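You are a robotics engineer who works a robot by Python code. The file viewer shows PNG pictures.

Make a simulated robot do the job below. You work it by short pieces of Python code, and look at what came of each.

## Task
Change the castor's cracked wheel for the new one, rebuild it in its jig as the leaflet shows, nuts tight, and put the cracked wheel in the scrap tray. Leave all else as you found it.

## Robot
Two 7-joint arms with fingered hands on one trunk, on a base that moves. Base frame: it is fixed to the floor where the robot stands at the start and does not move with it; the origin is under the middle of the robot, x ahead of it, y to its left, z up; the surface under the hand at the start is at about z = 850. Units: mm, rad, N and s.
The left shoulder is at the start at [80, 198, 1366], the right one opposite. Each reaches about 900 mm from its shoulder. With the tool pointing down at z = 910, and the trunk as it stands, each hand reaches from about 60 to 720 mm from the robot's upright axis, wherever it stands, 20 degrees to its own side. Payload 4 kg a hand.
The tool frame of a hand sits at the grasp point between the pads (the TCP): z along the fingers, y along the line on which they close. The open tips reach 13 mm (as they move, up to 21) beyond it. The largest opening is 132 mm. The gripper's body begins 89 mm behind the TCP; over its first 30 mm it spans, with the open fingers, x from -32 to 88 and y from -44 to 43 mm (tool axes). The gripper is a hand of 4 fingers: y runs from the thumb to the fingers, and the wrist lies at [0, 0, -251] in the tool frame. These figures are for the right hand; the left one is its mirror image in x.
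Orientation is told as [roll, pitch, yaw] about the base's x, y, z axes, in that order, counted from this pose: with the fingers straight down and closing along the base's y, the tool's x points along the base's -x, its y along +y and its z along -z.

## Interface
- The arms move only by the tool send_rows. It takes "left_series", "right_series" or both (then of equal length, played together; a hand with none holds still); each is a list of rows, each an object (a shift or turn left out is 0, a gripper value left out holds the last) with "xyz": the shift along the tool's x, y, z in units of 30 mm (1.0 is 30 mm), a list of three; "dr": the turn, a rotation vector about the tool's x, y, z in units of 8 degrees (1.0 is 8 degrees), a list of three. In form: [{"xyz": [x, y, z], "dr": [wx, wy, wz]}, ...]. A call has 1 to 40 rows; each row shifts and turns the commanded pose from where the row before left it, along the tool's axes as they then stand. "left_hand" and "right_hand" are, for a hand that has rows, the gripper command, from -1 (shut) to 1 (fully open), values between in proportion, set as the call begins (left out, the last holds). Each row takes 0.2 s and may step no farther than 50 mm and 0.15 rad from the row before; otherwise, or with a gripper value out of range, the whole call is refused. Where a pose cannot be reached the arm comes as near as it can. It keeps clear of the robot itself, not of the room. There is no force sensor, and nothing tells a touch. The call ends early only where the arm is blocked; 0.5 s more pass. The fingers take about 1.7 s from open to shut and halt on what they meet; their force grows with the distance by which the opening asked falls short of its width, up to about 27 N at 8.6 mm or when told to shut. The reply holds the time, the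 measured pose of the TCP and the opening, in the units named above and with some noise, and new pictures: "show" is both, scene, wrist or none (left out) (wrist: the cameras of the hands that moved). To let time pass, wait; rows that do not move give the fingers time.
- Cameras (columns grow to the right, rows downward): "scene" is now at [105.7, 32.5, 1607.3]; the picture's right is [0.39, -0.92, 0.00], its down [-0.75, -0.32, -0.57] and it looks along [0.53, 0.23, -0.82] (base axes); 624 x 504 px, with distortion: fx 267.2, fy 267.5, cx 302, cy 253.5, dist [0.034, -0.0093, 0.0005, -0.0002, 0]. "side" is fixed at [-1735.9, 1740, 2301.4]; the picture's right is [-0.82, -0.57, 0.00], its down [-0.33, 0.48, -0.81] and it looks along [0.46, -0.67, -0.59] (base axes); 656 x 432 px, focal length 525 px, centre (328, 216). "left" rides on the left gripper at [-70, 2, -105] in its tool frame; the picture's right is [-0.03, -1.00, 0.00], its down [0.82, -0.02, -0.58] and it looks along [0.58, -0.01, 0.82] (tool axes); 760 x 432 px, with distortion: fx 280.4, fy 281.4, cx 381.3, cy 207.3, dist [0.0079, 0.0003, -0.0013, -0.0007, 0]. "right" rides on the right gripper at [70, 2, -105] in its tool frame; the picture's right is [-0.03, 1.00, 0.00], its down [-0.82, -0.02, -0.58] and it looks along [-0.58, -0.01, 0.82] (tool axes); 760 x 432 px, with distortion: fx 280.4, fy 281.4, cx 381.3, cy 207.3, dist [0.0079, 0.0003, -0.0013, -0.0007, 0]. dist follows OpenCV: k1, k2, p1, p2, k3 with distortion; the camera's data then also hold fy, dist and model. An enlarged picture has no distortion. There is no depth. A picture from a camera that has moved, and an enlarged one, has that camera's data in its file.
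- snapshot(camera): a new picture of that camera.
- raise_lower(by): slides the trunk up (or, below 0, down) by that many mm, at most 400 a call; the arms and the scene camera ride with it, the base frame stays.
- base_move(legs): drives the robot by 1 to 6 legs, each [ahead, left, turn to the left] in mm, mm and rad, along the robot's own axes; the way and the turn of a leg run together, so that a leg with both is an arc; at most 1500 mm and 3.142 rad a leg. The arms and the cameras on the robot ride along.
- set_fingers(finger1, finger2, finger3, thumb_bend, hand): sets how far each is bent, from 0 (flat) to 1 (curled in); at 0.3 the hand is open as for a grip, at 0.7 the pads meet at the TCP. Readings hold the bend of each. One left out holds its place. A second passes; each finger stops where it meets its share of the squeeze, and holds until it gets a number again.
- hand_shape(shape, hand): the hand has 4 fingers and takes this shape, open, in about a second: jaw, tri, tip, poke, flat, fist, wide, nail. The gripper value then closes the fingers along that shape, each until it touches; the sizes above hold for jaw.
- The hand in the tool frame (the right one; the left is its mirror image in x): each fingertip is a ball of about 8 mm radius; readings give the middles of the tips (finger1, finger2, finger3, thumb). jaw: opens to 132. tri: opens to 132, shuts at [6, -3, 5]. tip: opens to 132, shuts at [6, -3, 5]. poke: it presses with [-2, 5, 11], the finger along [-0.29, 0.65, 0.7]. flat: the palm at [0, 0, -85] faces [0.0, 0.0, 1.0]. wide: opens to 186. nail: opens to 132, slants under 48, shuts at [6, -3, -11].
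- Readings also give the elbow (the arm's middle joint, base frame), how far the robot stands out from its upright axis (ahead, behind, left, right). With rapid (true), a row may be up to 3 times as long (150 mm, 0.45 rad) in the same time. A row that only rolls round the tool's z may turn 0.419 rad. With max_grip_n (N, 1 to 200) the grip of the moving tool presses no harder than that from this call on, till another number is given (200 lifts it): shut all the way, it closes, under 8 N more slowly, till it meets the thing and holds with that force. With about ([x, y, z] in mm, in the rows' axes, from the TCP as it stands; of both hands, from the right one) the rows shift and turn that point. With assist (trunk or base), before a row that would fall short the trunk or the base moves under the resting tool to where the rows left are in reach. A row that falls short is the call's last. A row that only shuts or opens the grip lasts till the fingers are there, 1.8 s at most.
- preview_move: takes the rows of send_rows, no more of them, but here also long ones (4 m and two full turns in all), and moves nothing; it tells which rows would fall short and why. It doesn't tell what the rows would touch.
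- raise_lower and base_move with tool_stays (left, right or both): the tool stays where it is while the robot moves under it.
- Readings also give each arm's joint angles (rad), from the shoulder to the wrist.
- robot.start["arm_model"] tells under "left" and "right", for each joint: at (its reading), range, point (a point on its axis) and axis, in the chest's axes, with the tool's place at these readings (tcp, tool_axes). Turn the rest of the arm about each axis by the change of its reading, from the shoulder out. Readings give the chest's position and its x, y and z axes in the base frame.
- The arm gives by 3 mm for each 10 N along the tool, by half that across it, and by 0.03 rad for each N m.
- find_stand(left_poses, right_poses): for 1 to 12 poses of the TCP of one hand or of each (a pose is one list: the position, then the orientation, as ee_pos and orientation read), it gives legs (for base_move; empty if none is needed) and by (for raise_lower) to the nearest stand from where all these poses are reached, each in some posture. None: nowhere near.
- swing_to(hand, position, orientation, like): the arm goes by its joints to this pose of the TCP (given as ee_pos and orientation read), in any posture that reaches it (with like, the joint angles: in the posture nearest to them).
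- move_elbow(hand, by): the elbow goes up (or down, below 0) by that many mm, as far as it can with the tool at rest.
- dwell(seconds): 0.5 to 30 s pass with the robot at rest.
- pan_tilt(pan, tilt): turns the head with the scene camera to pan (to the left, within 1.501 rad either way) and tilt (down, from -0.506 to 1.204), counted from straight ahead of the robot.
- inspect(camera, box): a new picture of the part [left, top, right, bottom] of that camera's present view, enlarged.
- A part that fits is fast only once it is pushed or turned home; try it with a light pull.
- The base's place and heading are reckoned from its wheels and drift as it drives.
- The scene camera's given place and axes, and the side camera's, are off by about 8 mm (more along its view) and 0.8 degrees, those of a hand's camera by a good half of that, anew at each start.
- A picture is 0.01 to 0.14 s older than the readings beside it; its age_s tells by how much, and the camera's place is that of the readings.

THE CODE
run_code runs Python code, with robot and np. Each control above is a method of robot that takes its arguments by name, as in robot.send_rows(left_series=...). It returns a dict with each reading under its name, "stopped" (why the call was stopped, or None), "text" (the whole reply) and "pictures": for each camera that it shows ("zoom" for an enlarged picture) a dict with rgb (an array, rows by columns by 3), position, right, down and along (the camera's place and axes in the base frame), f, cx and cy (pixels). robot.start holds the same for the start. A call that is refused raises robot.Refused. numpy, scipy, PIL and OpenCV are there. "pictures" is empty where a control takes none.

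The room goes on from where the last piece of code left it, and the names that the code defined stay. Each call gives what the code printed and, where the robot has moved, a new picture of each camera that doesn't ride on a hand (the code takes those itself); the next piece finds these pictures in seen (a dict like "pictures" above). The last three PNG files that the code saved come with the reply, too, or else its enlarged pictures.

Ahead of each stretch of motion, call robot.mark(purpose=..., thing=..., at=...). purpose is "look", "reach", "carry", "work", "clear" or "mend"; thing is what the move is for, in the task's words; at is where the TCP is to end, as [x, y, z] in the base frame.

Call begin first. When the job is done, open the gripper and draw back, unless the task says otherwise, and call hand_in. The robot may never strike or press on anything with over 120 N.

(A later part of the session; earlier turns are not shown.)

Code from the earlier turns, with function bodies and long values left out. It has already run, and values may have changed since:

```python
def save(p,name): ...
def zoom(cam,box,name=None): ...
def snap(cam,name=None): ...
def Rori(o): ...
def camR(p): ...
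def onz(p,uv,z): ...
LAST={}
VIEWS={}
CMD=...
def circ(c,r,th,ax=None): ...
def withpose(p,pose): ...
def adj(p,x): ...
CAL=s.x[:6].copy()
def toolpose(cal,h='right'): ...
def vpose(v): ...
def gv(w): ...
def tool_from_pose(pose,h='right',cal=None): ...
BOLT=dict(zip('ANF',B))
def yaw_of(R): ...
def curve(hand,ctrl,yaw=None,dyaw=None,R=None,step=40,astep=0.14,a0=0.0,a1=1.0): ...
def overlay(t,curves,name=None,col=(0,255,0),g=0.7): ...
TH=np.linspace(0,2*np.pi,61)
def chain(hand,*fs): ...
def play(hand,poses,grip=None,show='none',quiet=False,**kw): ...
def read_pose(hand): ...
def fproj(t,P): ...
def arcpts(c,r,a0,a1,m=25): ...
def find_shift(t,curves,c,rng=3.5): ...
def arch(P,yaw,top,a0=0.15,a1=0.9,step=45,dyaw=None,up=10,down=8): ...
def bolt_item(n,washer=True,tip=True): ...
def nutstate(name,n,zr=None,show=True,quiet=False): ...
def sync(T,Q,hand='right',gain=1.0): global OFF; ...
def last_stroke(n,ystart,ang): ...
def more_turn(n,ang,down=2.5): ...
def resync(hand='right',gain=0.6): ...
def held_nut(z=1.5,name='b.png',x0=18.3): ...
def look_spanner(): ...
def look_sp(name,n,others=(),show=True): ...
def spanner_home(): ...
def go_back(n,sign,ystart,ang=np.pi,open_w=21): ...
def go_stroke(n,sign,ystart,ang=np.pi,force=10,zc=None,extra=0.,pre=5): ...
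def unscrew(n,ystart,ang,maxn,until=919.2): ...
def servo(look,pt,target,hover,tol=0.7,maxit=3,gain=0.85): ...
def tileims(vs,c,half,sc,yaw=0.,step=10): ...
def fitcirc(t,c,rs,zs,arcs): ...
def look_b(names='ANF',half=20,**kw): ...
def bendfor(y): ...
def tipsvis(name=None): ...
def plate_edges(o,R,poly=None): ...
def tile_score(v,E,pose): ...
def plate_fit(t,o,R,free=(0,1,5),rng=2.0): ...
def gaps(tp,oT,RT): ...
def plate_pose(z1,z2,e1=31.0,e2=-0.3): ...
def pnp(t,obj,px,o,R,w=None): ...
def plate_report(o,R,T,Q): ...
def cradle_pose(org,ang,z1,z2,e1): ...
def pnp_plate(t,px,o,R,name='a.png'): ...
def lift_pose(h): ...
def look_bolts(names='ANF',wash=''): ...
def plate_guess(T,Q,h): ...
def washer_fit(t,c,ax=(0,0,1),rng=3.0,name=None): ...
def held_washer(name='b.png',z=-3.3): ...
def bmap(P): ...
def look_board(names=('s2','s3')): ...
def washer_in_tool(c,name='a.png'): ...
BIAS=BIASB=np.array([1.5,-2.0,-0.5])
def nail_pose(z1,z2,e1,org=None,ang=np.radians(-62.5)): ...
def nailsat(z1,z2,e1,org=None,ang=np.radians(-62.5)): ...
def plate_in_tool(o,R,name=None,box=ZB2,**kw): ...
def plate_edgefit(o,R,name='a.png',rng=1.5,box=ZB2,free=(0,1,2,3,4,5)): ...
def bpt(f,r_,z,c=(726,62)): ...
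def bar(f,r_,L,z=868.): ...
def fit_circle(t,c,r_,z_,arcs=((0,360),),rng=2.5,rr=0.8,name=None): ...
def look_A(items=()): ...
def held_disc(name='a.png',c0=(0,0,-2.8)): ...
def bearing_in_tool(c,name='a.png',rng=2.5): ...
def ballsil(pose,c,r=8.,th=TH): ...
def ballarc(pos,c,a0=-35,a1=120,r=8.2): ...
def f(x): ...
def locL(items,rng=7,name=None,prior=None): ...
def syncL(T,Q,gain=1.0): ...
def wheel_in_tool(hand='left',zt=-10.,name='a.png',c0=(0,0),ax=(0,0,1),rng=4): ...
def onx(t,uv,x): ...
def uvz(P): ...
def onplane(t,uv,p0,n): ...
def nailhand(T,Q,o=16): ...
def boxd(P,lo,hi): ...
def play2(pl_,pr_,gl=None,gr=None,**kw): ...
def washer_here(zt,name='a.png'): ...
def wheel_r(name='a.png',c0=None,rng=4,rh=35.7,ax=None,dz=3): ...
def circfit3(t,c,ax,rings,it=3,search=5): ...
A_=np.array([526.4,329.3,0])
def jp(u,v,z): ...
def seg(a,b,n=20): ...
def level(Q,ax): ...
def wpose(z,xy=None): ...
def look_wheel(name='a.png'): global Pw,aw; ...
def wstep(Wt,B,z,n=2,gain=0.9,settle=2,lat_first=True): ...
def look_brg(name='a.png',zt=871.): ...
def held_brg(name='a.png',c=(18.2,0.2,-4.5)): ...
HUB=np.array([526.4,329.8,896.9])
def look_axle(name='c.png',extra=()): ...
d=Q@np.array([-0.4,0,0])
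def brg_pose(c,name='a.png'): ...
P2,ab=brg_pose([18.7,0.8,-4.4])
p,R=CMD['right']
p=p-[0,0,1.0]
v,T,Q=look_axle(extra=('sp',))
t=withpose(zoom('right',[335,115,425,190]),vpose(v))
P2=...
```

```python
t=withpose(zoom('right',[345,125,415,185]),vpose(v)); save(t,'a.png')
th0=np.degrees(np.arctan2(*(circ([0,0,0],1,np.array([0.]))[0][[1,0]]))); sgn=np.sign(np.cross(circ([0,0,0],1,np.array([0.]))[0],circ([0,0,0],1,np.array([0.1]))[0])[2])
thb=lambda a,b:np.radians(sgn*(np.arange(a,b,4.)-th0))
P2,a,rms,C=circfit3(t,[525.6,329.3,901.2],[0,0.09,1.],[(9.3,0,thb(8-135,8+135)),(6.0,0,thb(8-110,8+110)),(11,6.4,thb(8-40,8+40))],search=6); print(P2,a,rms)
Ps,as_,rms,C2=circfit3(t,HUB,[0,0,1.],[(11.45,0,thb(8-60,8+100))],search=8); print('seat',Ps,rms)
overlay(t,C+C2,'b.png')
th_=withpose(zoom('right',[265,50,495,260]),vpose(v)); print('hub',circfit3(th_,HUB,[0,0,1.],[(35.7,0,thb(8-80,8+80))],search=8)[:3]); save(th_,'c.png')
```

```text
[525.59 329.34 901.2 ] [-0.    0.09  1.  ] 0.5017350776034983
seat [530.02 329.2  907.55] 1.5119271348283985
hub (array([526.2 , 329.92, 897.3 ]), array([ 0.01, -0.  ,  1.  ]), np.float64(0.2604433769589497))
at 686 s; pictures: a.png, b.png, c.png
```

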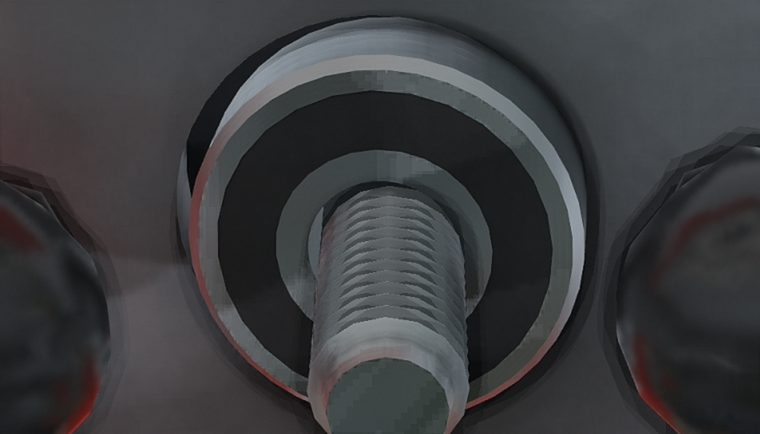

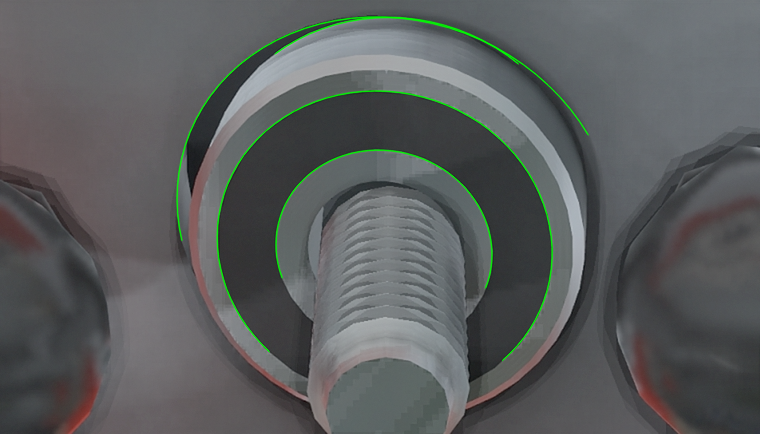

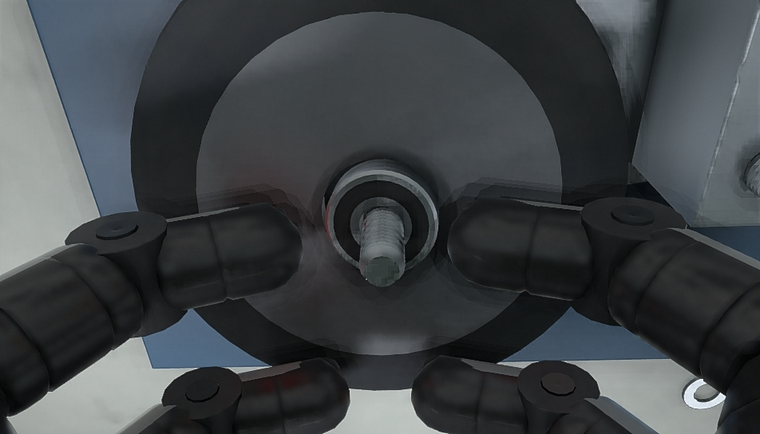

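```python
print(LAST['right_fingertips'], tipsvis(), Q.T@(P2-T))
p,R=CMD['right']; robot.mark(purpose='work',thing='top bearing',at=list(p+[0,1.2,-4]))
d=Q@np.array([0,-1.3,0])
r=play('right',[(p-[0,0,3.8],R),(p-[0,0,3.8]+d,R),(p-[0,0,3.8]+d,R),(p-[0,0,3.8]+d,R)])
print(LAST['right_fingertips'])
def brg_state(name='a.png'):
    v,T,Q=look_axle(extra=('sp',)); t=withpose(zoom('right',[340,120,420,190]),vpose(v)); best=(9,)
    for z in (898.7,901):
      for ay in (0,0.09):
        c=A_+[0,0,z]; cv=[arcpts(c,9.3,8-120,8+120),arcpts(c,6,8-100,8+100)]; uv,s=find_shift(t,cv,c,2); c1=onz(t,uv,z)
        P2,a,rms,C=circfit3(t,c1,[0,ay,1.],[(9.3,0,thb(8-135,8+135)),(6.0,0,thb(8-110,8+110))],search=6)
        if rms<best[0]: best=(rms,P2,a,C)
    overlay(t,best[3],name); print('bearing',best[1],best[2],'rms %.2f'%best[0]); return T,Q,best[1]
T,Q,P2=brg_state(); save(zoom('side',[126,146,142,158]),'b.png')
```

```text
[[18.0, 22.2, -10.9], [-18.0, 17.1, -9.9], [-18.4, -16.7, -10.6], [17.6, -20.0, -11.5]] [[ 18.3   22.1   -9.4 ]
 [-18.3   15.5  -10.4 ]
 [-18.3  -14.85 -10.35]
 [ 18.3  -21.15  -9.75]] [17.62  1.57 -0.72]
t 686.5 r [508.8 330.6 897.4] err [ 1.3  1.6 -0.3] rot [ 1. -1. -5.] w 22.3 j7 -1.436  
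[[17.9, 19.1, -10.2], [-18.8, 18.5, -10.9], [-18.3, -18.8, -11.2], [17.2, -19.1, -10.9]]
w209 TCP [507.61 329.4  896.58] bias [ 2.28 -1.63 -1.87] [-1.19  1.1   1.14] [('N', 1.9, [2.4, 4.1]), ('F', 1.7, [-1.1, -0.4]), ('hub', 1.9, [0.0, -1.1])]
bearing [525.8  329.4  901.03] [-0.    0.09  1.  ] rms 0.31
at 687 s; pictures: scene, side, c.png, a.png, b.png
```

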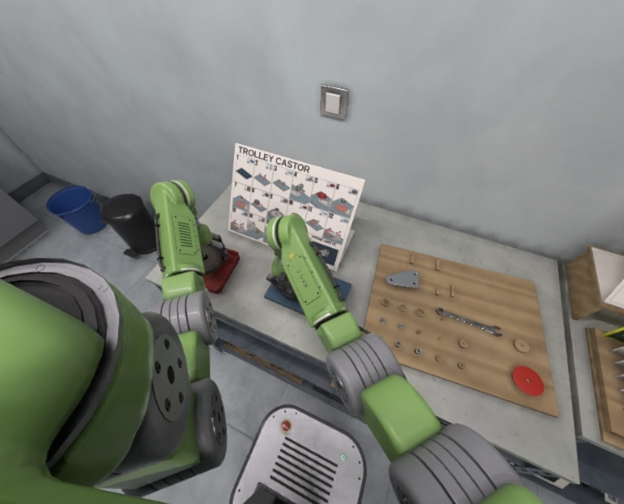

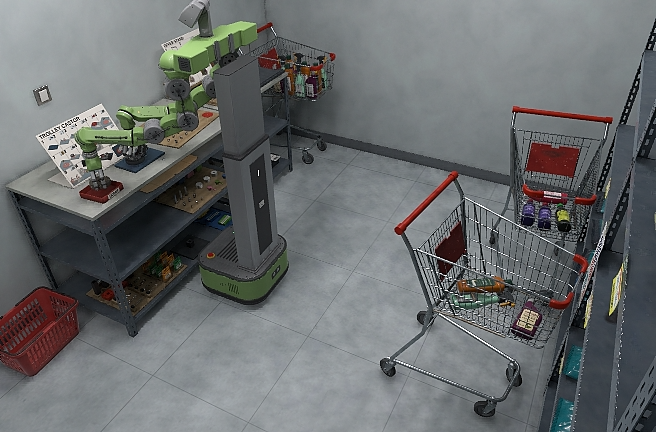

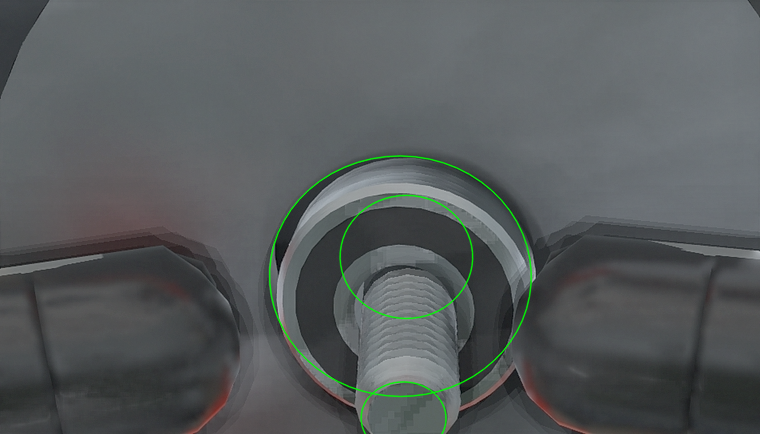

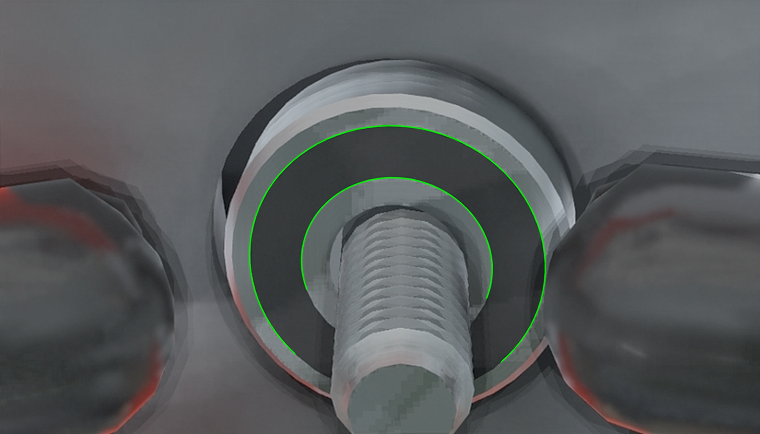

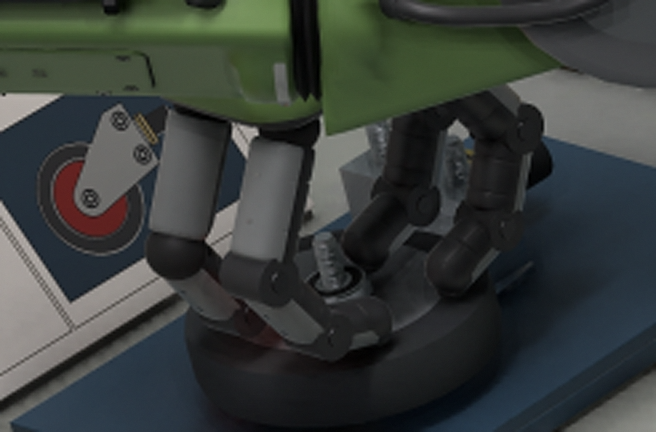

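```python
p,R=CMD['right']; d=Q@np.array([0,-1.4,0])
r=play('right',[(p+d,R)]*3)
print(LAST['right_fingertips'])
T,Q,P2=brg_state(); save(zoom('side',[126,146,142,158]),'b.png')
```

```text
t 687.3 r [508.1 331.5 896.8] err [ 0.8  1.1 -0.9] rot [ 1. -1. -5.] w 22.3 j7 -1.431  
[[17.9, 19.1, -10.2], [-18.8, 18.5, -10.9], [-18.3, -18.8, -11.2], [17.2, -19.1, -10.9]]
w210 TCP [507.96 330.58 896.6 ] bias [ 1.77 -2.13 -1.27] [-1.79  1.75  0.45] [('N', 1.9, [1.6, 5.1]), ('F', 1.7, [-1.0, -0.5]), ('hub', 2.2, [0.1, -0.7])]
bearing [525.83 329.34 901.2 ] [0.03 0.01 1.  ] rms 0.43
at 687 s; pictures: scene, side, c.png, a.png, b.png
```

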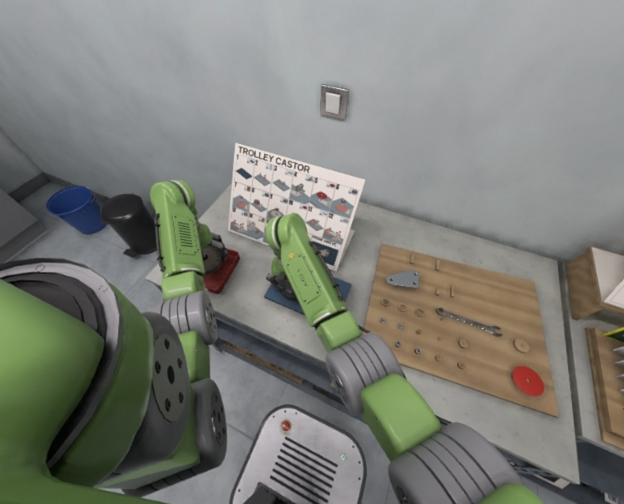

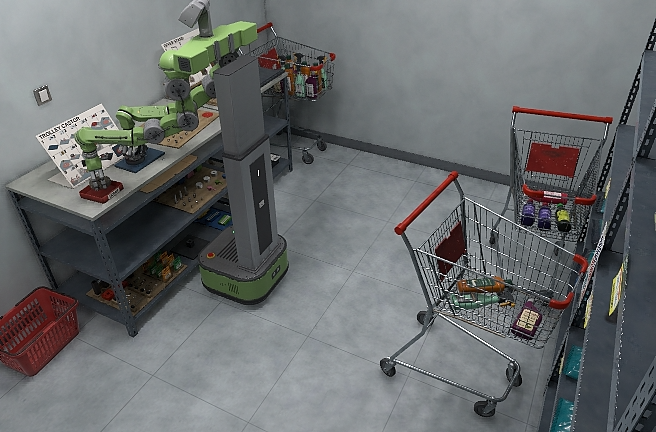

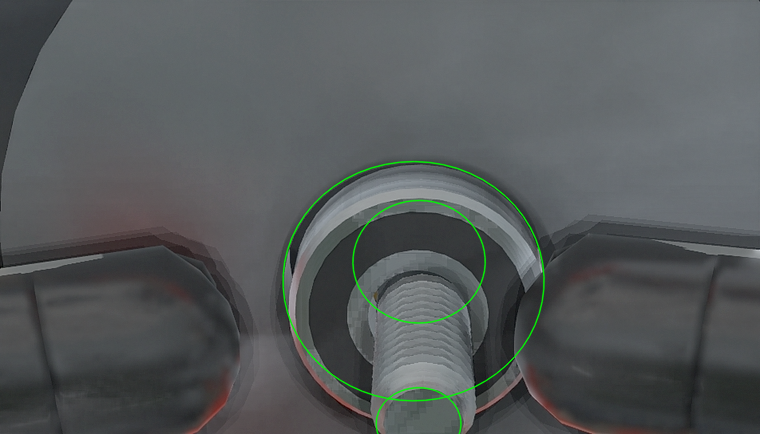

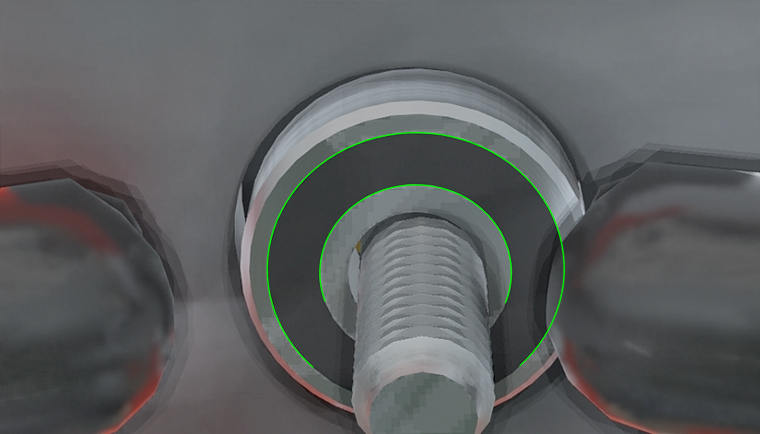

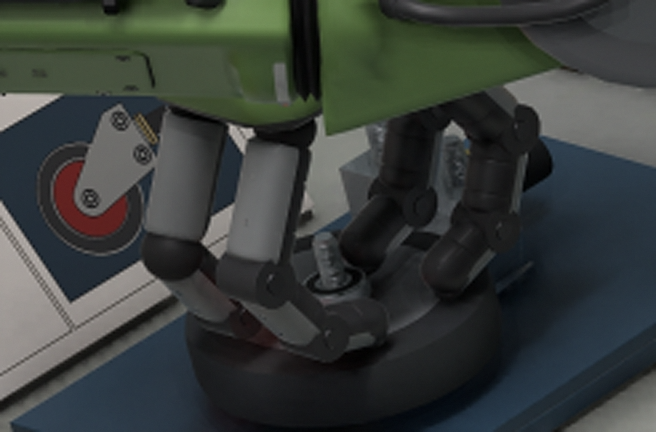

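```python
w=Q.T@(P2-T); print(w)
p,R=CMD['right']; d=Q@np.array([0,w[1]*0.85,0])
r=play('right',[(p+d,R)]*3)
T,Q,P2=brg_state(); print(Q.T@(P2-T))
```

```text
[17.54  3.65 -4.61]
t 688.1 r [507.9 328.5 896.8] err [ 0.2  1.1 -0.9] rot [ 3. -1. -5.] w 22.4 j7 -1.44  
w211 TCP [507.97 328.21 897.05] bias [ 1.62 -2.3  -1.65] [-1.12  1.32  1.12] [('N', 1.9, [1.4, 2.6]), ('F', 1.8, [-0.9, -0.4]), ('hub', 1.6, [0.1, -0.9])]
bearing [525.82 329.77 900.32] [0.02 0.03 1.  ] rms 0.34
[17.9   0.88 -3.27]
at 688 s; pictures: scene, side, c.png, a.png
```

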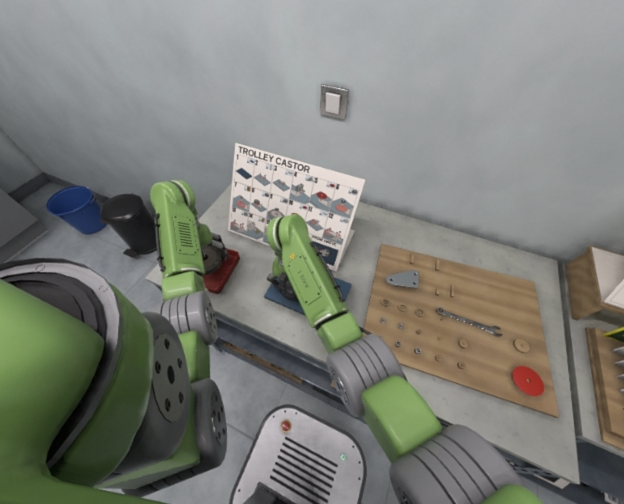

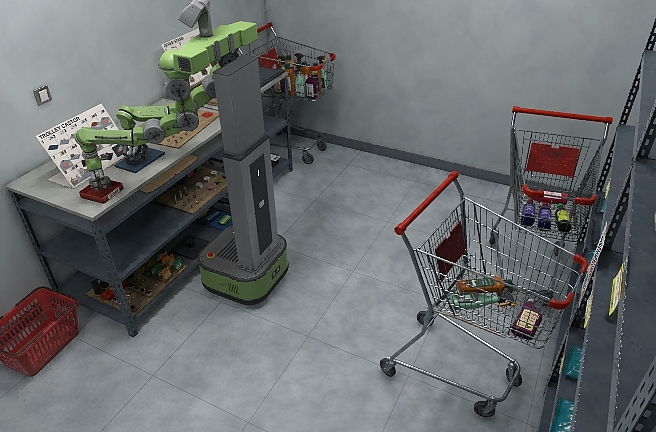

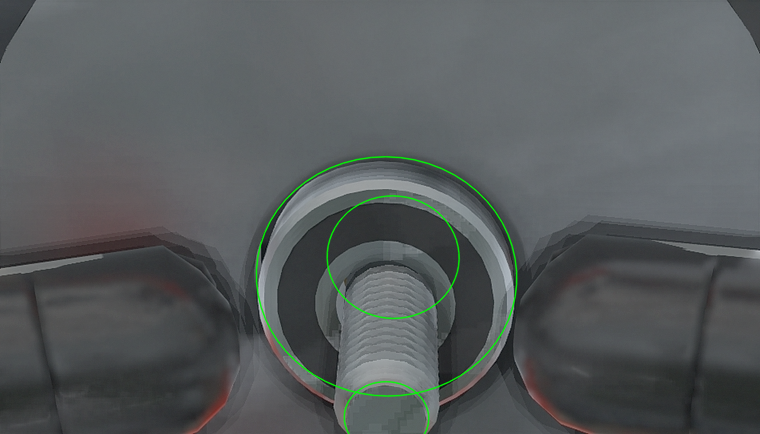

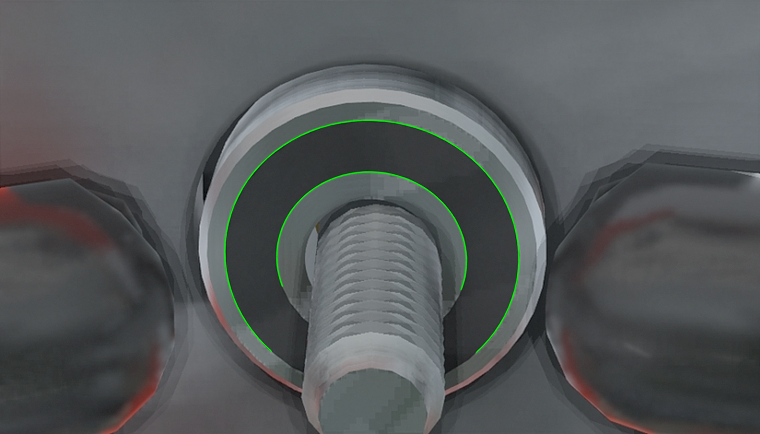

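```python
for k in ['w186','w187','w188','w189','w190','w191','w192','w193']:
    if k in VIEWS:
        V=VIEWS[k]; print(k,V['read']['time_s'],V['read']['right_ee_pos'],V['read']['right_grip_width'],round(np.degrees(V['read']['right_orientation'][2])),len(V['tiles']))
for k in ['w189','w190','w191','w192','w193']:
    V=VIEWS[k]; t=withpose(V['tiles'][-1],vpose(k)); yy=np.degrees(V['read']['right_orientation'][2])+180
    try:
        c=A_+[0,0,898.7]; cv=[arcpts(c,9.3,yy-100,yy+100),arcpts(c,6,yy-100,yy+100)]; uv,s=find_shift(t,cv,c,2); c1=onz(t,uv,898.7)
        P2_,a,rms,C=circfit3(t,c1,[0,0,1.],[(9.3,0,thb(yy-70,yy+70)),(9.3,0,thb(yy+115,yy+155)),(9.3,0,thb(yy-155,yy-115)),(6.0,0,thb(yy-110,yy+110))],search=4); print(k,P2_,a,rms)
        if k=='w190': overlay(t,C,'a.png')
        if k=='w192': overlay(t,C,'b.png')
    except Exception as e: print(k,e)
```

```text
w186 582.5 [522.6, 331.3, 934.6] 54.6 120 2
w187 583.8 [525.8, 332.6, 903.8] 54.6 120 2
w188 593.0 [620.8, -291.4, 930.5] 49.7 105 2
w189 602.0 [522.6, 348.5, 925.8] 23.1 105 2
w190 603.6 [519.8, 349.4, 897.5] 23.1 105 2
w191 604.8 [521.1, 350.1, 895.1] 23.2 105 2
w192 610.5 [518.3, 352.7, 894.2] 19.4 105 2
w193 615.2 [520.9, 351.1, 894.5] 21.0 105 2
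w189 [526.34 329.08 898.87] [-0.    0.01  1.  ] 0.2389857118745444
w190 [526.36 329.94 897.24] [-0.01  0.01  1.  ] 0.31451952792461707
w191 [526.41 329.5  898.54] [-0.  0.  1.] 0.3035711650498872
w192 [526.24 329.11 898.97] [-0.01  0.01  1.  ] 0.36263975497450945
w193 [526.   330.47 896.96] [-0.01  0.01  1.  ] 0.29781853062545244
at 688 s; pictures: a.png, b.png
```

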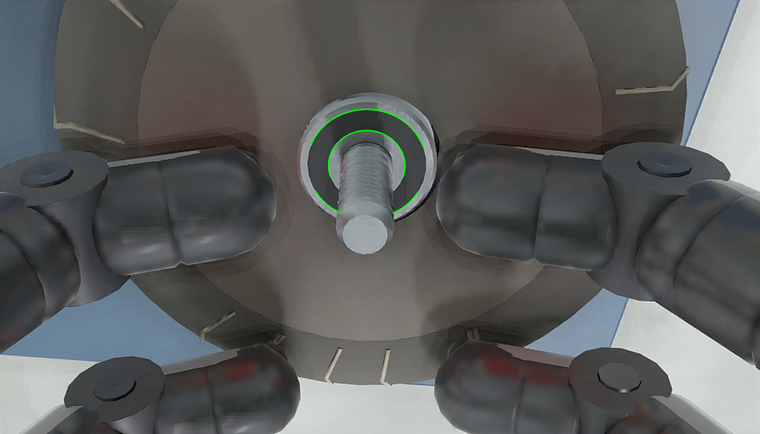

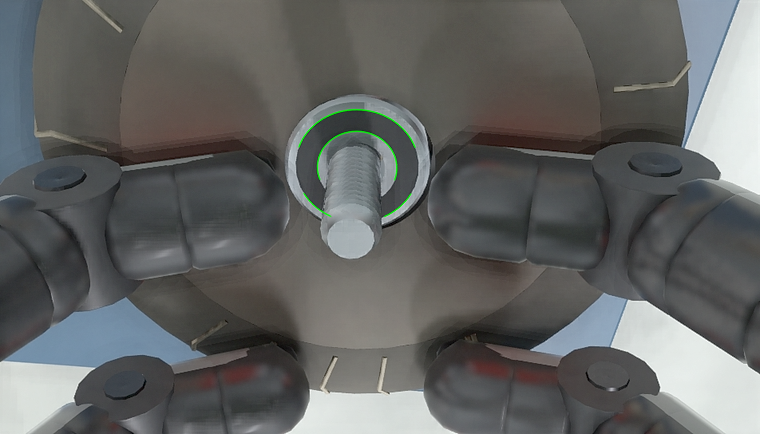

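```python
p,R=CMD['right']; d=Q@np.array([-0.3,0.8,0])
robot.mark(purpose='work',thing='top bearing',at=list(T+d+[0,0,-1.5]))
r=play('right',[(p+d+[0,0,3.5],R)]*2)
r=play('right',[(p+d+[0,0,3.5],R)]*3+[(p+d+[0,0,z],R) for z in (2,0.5,-0.8,-1.5,-1.5)],grip=gv(11))
print(LAST['right_fingertips'])
T,Q,P2=brg_state(); print(Q.T@(P2-T))
```

```text
t 688.6 r [508.3 327.  900.1] err [ 0.8  0.5 -1.1] rot [ 3. -1. -5.] w 22.4 j7 -1.452  
t 691.2 r [508.5 326.3 896.5] err [ 1.  -0.2  0.3] rot [ 3. -3. -5.] w 11.0 j7 -1.442  
[[17.8, 12.8, -10.9], [-18.4, 14.1, -10.5], [-17.6, -14.6, -10.8], [17.4, -14.5, -11.2]]
w212 TCP [507.93 326.28 895.52] bias [ 1.15 -1.61 -0.36] [-1.47  0.97  1.74] [('N', 1.9, [2.1, 2.4]), ('F', 1.7, [-0.9, -0.3]), ('hub', 2.2, [-0.1, -1.0])]
bearing [525.79 329.39 897.09] [-0.03 -0.    1.  ] rms 0.45
[18.11 -0.68 -1.57]
at 691 s; pictures: scene, side, c.png, a.png
```

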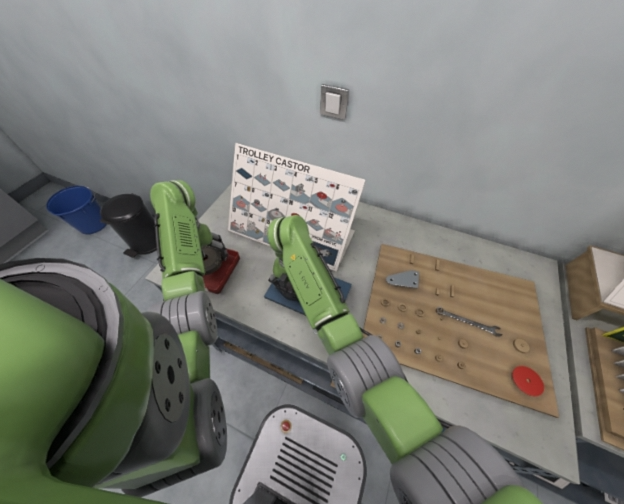

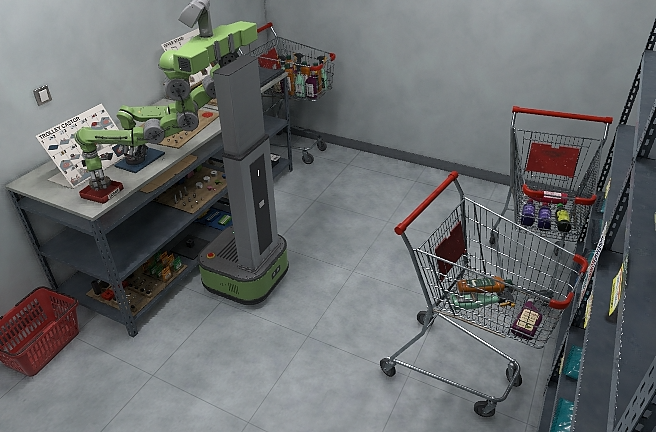

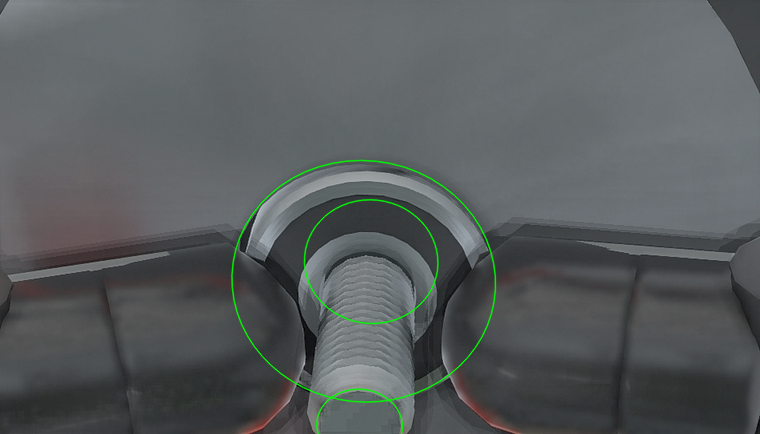

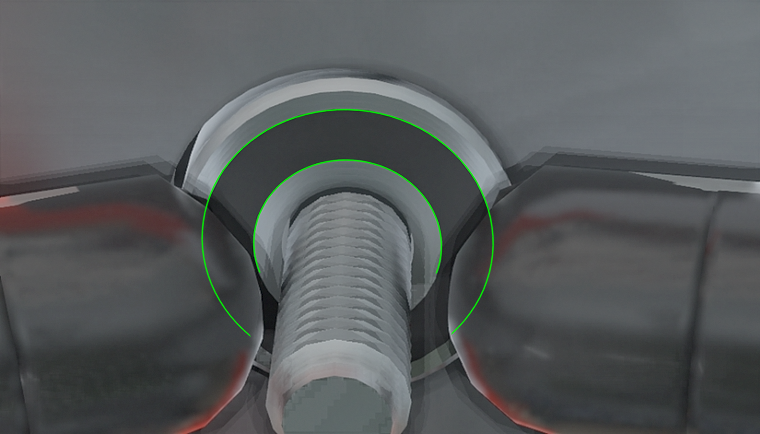

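```python
sync(T,Q,gain=0.5)
yD=np.radians(105); QD=Rori([0,0,yD]); Pg=np.array([622,-297.2,866.6]); Ph=Pg+[0,0,16]
robot.mark(purpose='reach',thing='red disc',at=list(Pg))
p,R=CMD['right']
ps=chain('right',lambda:[(p+[0,0,d],R) for d in (6,16,30)],lambda:curve('right',[p+[0,0,72],Ph+[-10,80,70],Ph],yaw=yD,step=46,a0=0.1,a1=0.85))
print([x[0].round(0).tolist() for x in ps])
r=play('right',ps+[ps[-1]]*2,grip=gv(55.5)); BIAS=BIASB.copy()
fu=snap('right'); save(fu,'b.png'); pose=adj(fu,CAL+np.r_[camR(fu).T@BIAS,0,0,0]); T,Q=tool_from_pose(pose)
t=withpose(zoom('right',[270,90,490,260]),pose)
c=np.array([622,-297.2,868.6]); uv,s=find_shift(t,[arcpts(c,33.9,285-100,285+100)],c,6); c=onz(t,uv,868.6)
Pd,a,rms,C=circfit3(t,c,[0,0,1.],[(33.9,0,TH)],search=5); print('TCP',T,'disc',c,Pd,a,rms,'in tool',Q.T@(c-T)); overlay(t,[circ(c,33.9,TH),circ(c+[0,0,2.4],4.4,TH)],'a.png')
save(zoom('scene',[278,270,342,312]),'c.png')
```

```text
[[508.0, 326.0, 902.0], [508.0, 326.0, 912.0], [508.0, 326.0, 926.0], [511.0, 310.0, 937.0], [519.0, 268.0, 944.0], [527.0, 225.0, 947.0], [535.0, 183.0, 949.0], [543.0, 141.0, 949.0], [551.0, 98.0, 948.0], [559.0, 56.0, 947.0], [567.0, 13.0, 944.0], [575.0, -29.0, 941.0], [583.0, -71.0, 937.0], [590.0, -114.0, 933.0], [598.0, -156.0, 926.0], [606.0, -198.0, 919.0], [613.0, -239.0, 909.0], [619.0, -279.0, 894.0], [622.0, -297.0, 883.0]]
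t 696.5 r [ 622.  -295.3  882.7] err [-0.   1.9  0.1] rot [ 3. -2.  2.] w 54.5 j7 -1.529  
TCP [ 622.8  -294.93  882.44] disc [ 621.61 -296.99  868.6 ] [ 621.6  -297.15  868.99] [ 0.   -0.01  1.  ] 0.5081533318902572 in tool [ 1.71  1.71 13.84]
at 697 s; pictures: scene, side, b.png, a.png, c.png
```

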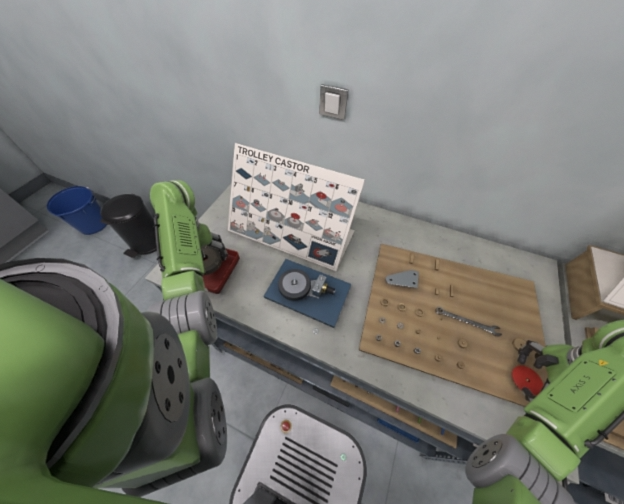

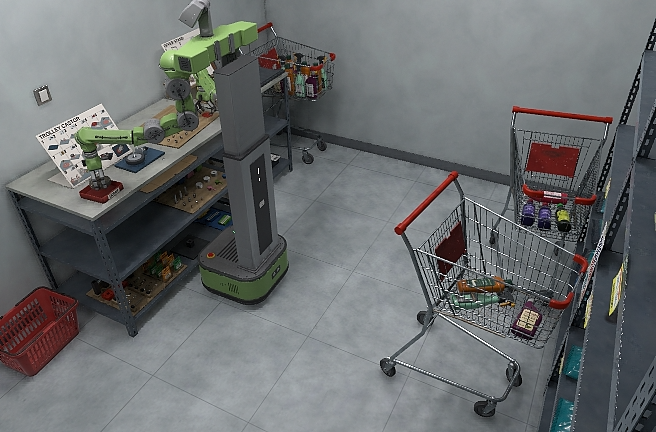

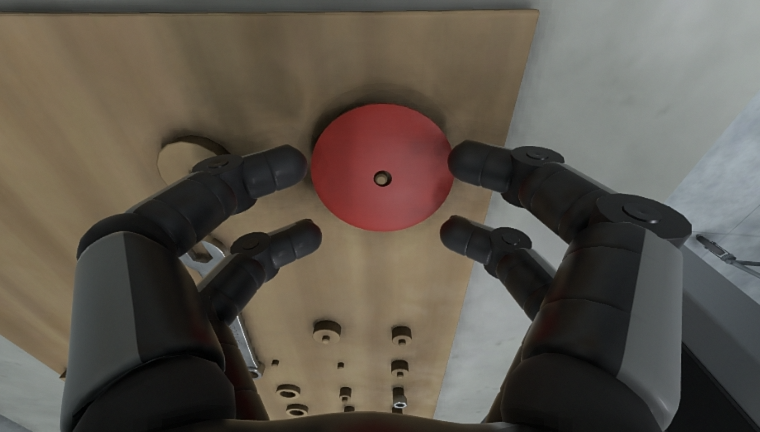

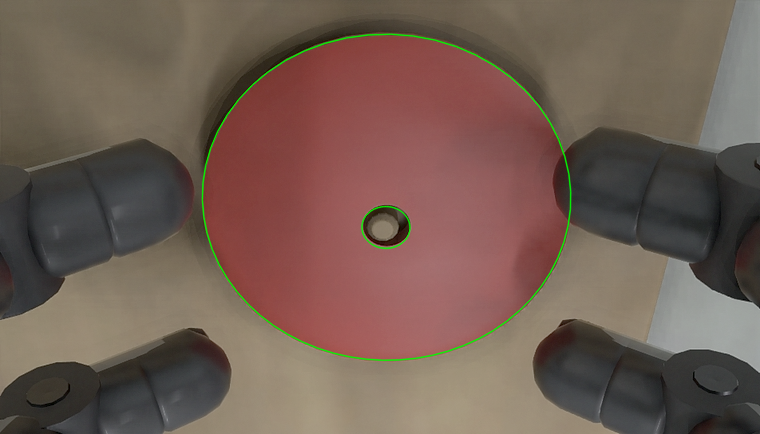

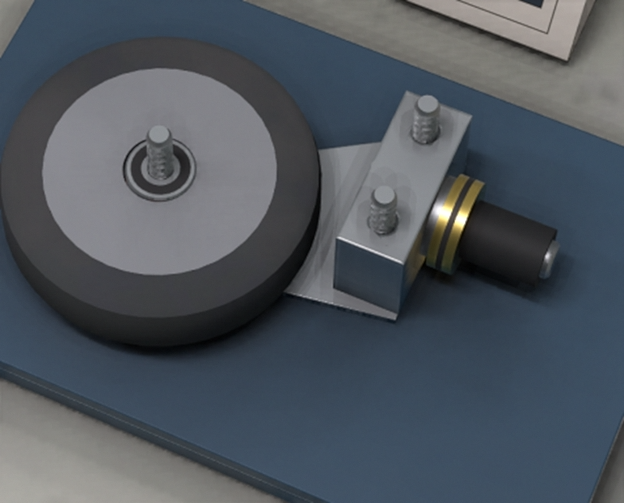

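```python
print(LAST['right_fingertips'])
sync(T,Q,gain=0.8); DISC=np.array([621.6,-297.1,868.8])
Pg=DISC+[0,0,-0.9]
r=play('right',[(Pg+[0,0,7],QD),(Pg+[0,0,2],QD),(Pg,QD),(Pg,QD)])
def look_disc(c,name='a.png'):
    fu=snap('right'); pose=adj(fu,CAL+np.r_[camR(fu).T@BIAS,0,0,0]); T,Q=tool_from_pose(pose); t=withpose(zoom('right',[270,100,490,280]),pose); yy=np.degrees(yaw_of(Q))+180
    c=np.array(c,float); uv,s=find_shift(t,[arcpts(c,33.9,yy-45,yy+45),arcpts(c,33.9,yy+140,yy+220),arcpts(c,33.9,yy+80,yy+100),arcpts(c,33.9,yy-100,yy-80)],c,5); c=onz(t,uv,c[2])
    Pd,a,rms,C=circfit3(t,c,[0,0,1.],[(33.9,0,thb(yy-45,yy+45)),(33.9,0,thb(yy+140,yy+220)),(33.9,0,thb(yy+80,yy+104)),(33.9,0,thb(yy-104,yy-80)),(4.45,-2.4,TH)],search=4)
    overlay(t,C,name); print('TCP',T,'disc',Pd,(a*1000).round(0),'rms %.2f'%rms,'in tool',Q.T@(Pd-T)); return T,Q,Pd,a
T,Q,Pd,a=look_disc(DISC); print(LAST['right_fingertips'])
```

```text
[[17.9, 35.1, -5.9], [-18.2, 35.7, -5.5], [-18.1, -34.7, -6.0], [18.2, -34.7, -6.7]]
t 697.4 r [ 621.7 -296.2  868.3] err [0.1 0.9 0.4] rot [ 2. -0.  2.] w 54.5 j7 -1.489  
TCP [ 621.99 -297.72  868.19] disc [ 621.16 -297.88  868.48] [-13. -31. 999.] rms 1.03 in tool [-0.06  0.84 -0.3 ]
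[[17.9, 35.1, -5.9], [-18.2, 35.7, -5.5], [-18.1, -34.7, -6.0], [18.2, -34.7, -6.7]]
at 698 s; pictures: scene, side, a.png
```

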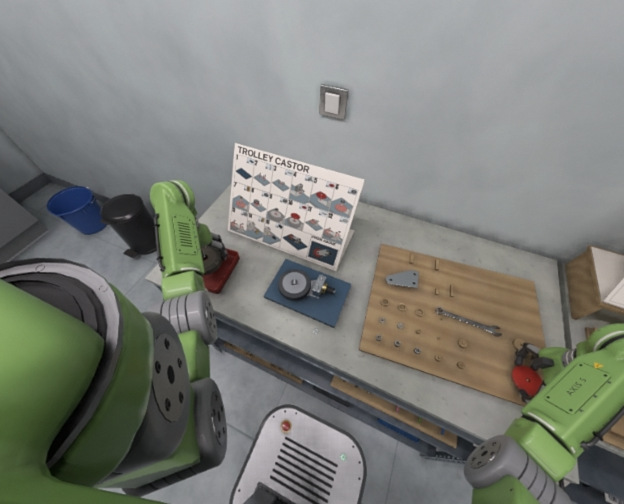

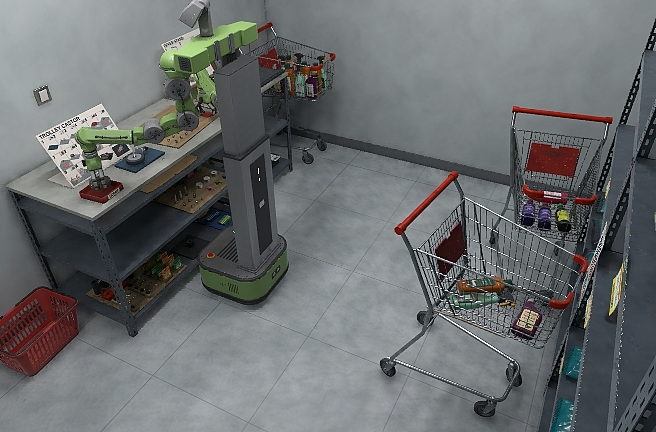

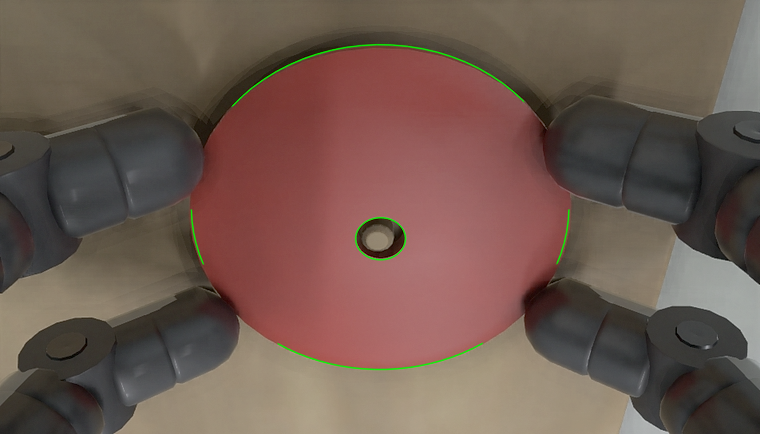

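```python
p,R=CMD['right']; p=p+[0,0,-0.9]
r=play('right',[(p,R)]*3,grip=-1,max_grip_n=9); print(LAST['right_fingertips'])
robot.mark(purpose='carry',thing='red disc',at=[526.4,329.3,898])
r=play('right',[(p+[0,0,d],R) for d in (4,10,18)]); print(LAST['right_fingertips'])
Pdc=held_disc('a.png',c0=(0,0,-2.3))
```

```text
t 698.8 r [ 620.5 -296.9  867.2] err [-1.1  0.2  0.2] rot [ 2. -3.  0.] w 48.6 j7 -1.487  
[[17.8, 29.3, -10.5], [-17.9, 31.8, -10.6], [-18.5, -34.1, -8.0], [17.4, -34.6, -6.7]]
t 699.9 r [ 620.4 -297.   883.2] err [-1.2  0.1 -1.8] rot [ 3. -2.  2.] w 47.0 j7 -1.538  
[[17.8, 26.6, -8.5], [-17.9, 31.8, -10.6], [-18.2, -36.6, -9.1], [17.5, -36.9, -5.3]]
held disc rim centre [-0.11 -4.08 -1.44] tilt [-0.03 -0.09] 2.69
at 700 s; pictures: scene, side, a.png
```

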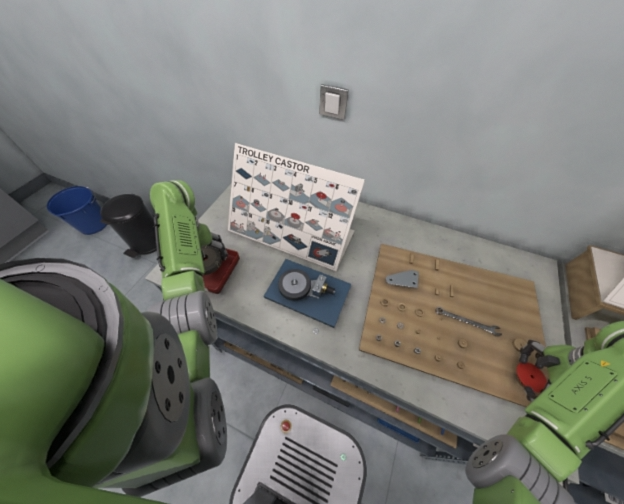

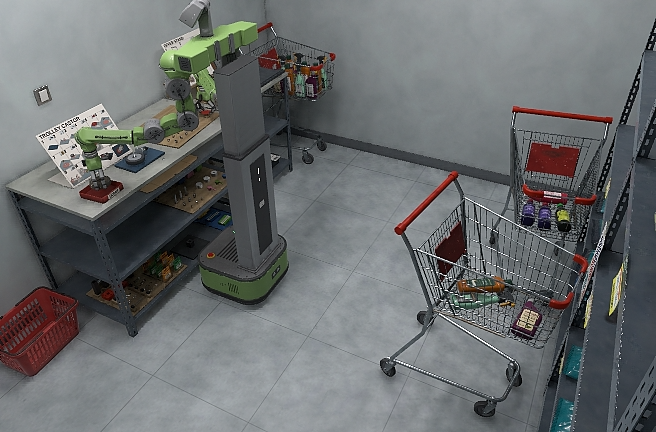

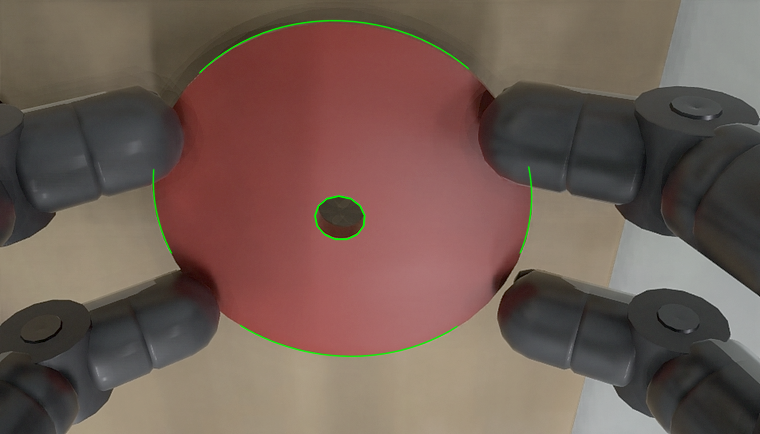

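```python
robot.mark(purpose='mend',thing='red disc',at=list(DISC+[0,0,-2.3]))
p,R=CMD['right']; T,Q=read_pose('right'); d=Q@np.array([0.1,4.0,0])
print(p)
r=play('right',[(p+d+[0,0,-8],R),(p+d+[0,0,-14],R),(p+d+[0,0,-17.5],R),(p+d+[0,0,-17.5],R)]); print(LAST['right_fingertips'])
Pdc=held_disc('a.png',c0=(0,-3,-2.0)); save(snap('right'),'b.png')
```

```text
[ 621.6 -297.1  885. ]
t 701.2 r [ 617.9 -298.2  869.8] err [0.1 0.1 2.3] rot [-2. -4. -1.] w 46.8 j7 -1.496  
[[18.1, 25.6, -8.1], [-17.9, 31.8, -10.6], [-17.2, -37.3, -9.4], [18.1, -37.3, -7.1]]
held disc rim centre [-0.23 -4.86 -0.85] tilt [-0.01 -0.08] 2.40
at 701 s; pictures: scene, side, a.png, b.png
```

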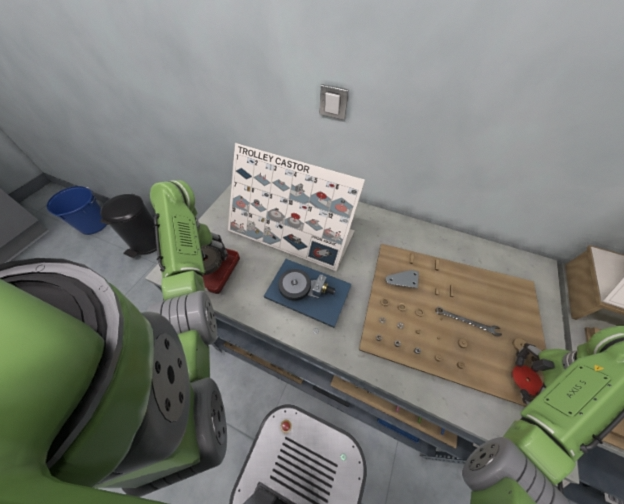

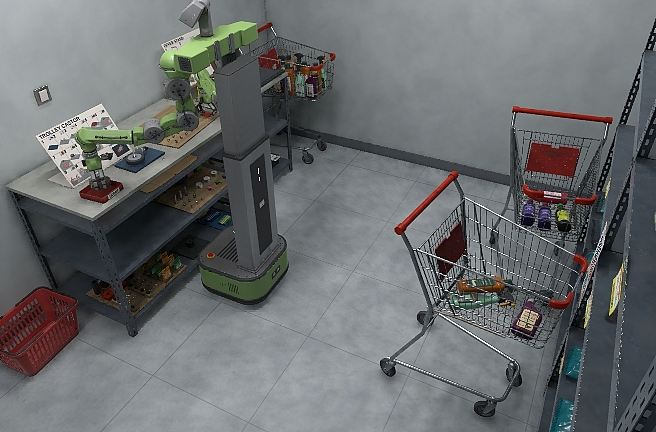

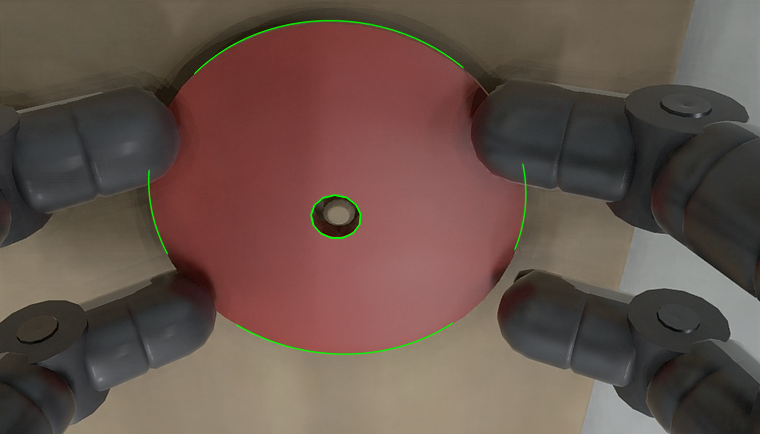

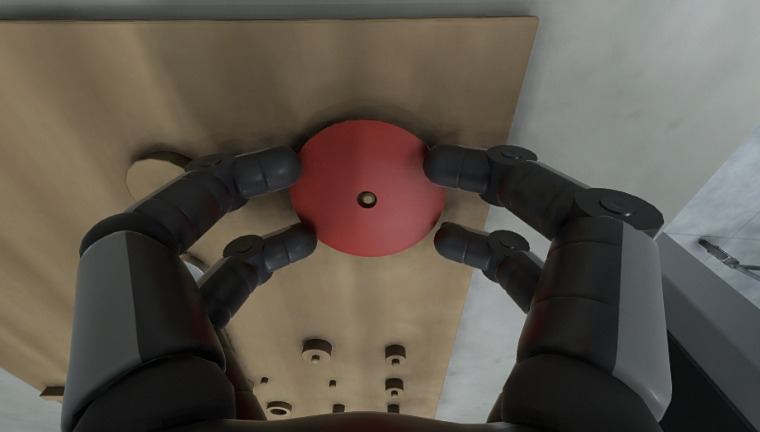

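```python
p,R=CMD['right']; d=Q@np.array([-0.1,-4.6,0])
r=play('right',[(p+0.3*d+[0,0,-0.7],R),(p+0.8*d+[0,0,-0.7],R),(p+d+[0,0,-0.7],R),(p+d+[0,0,-0.7],R)],grip=gv(56.5)); print(LAST['right_fingertips'])
T,Q,Pd,a=look_disc(DISC)
```

```text
t 702.5 r [ 622.3 -295.4  866.3] err [ 0.1  1.6 -0.5] rot [0. 0. 1.] w 56.5 j7 -1.482  
[[17.4, 36.9, -4.1], [-18.1, 37.0, -5.0], [-17.7, -35.3, -5.1], [17.8, -36.2, -4.8]]
TCP [ 620.61 -297.22  867.19] disc [ 619.64 -297.34  868.65] [   9.  -26. 1000.] rms 0.97 in tool [-0.15  0.97 -1.45]
at 703 s; pictures: scene, side, a.png
```

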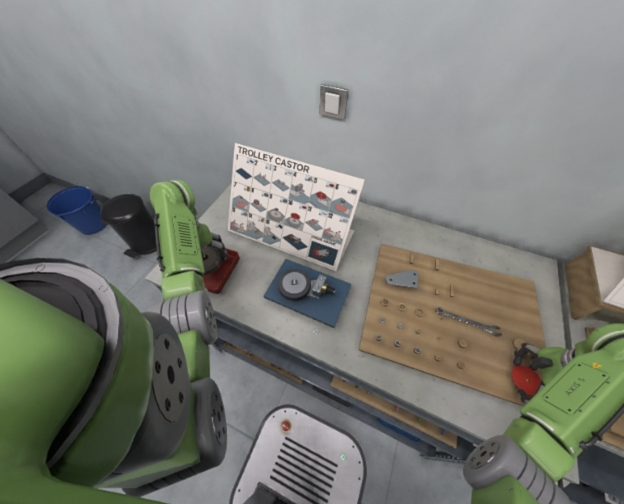

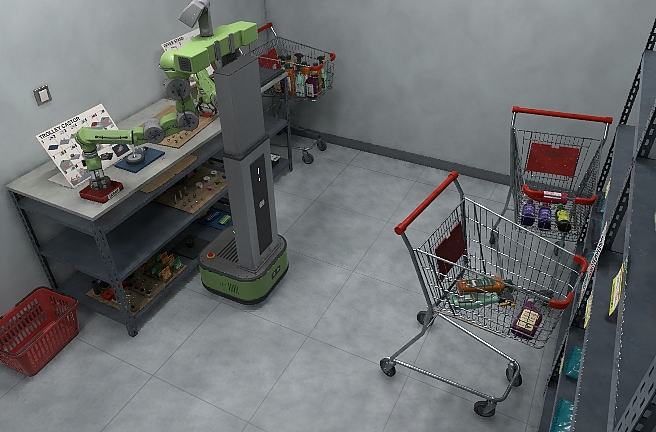

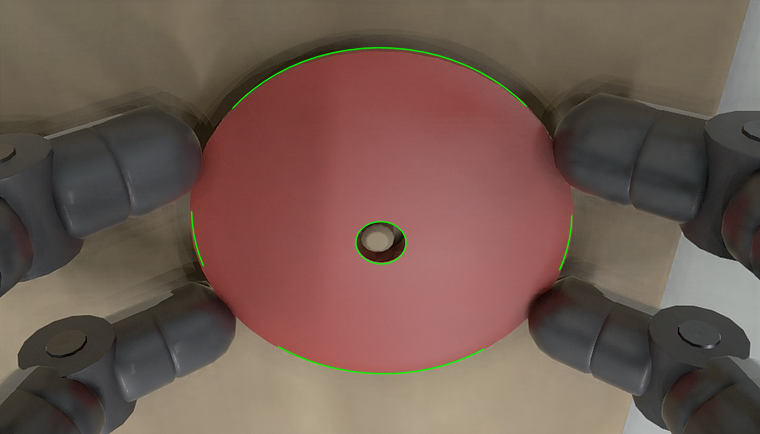

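```python
p,R=CMD['right']; p=p+[0,0,-1.3]+Q@np.array([0,0.5,0])
r=play('right',[(p,R)]*2,quiet=True)
r=play('right',[(p,R)]*3,grip=-1,max_grip_n=9); print(LAST['right_fingertips'])
Pdc=held_disc('b.png',c0=(0,0,-2.6))
robot.mark(purpose='carry',thing='red disc',at=[526.4,329.3,898])
r=play('right',[(p+[0,0,d],R) for d in (3,8,14)]); print(LAST['right_fingertips'])
Pdc=held_disc('a.png',c0=(0,0,-2.3))
```

```text
t 704.5 r [ 621.6 -296.   865.9] err [-0.1  1.1  0.4] rot [ 0. -1.  1.] w 54.0 j7 -1.477  
[[17.4, 33.0, -7.3], [-17.7, 33.0, -6.9], [-17.6, -34.0, -6.2], [17.6, -34.4, -6.0]]
held disc rim centre [ 0.46  0.02 -5.13] tilt [ 0.02 -0.04] 2.69
t 705.6 r [ 622.5 -295.1  878.5] err [ 0.8  2.  -1. ] rot [-1. -1.  1.] w 54.0 j7 -1.518  
[[17.4, 33.0, -7.3], [-17.9, 33.2, -6.5], [-17.6, -34.0, -6.2], [17.6, -34.4, -6.0]]
held disc rim centre [ 0.42  0.13 -4.92] tilt [ 0.02 -0.04] 2.79
at 706 s; pictures: scene, side, b.png, a.png
```

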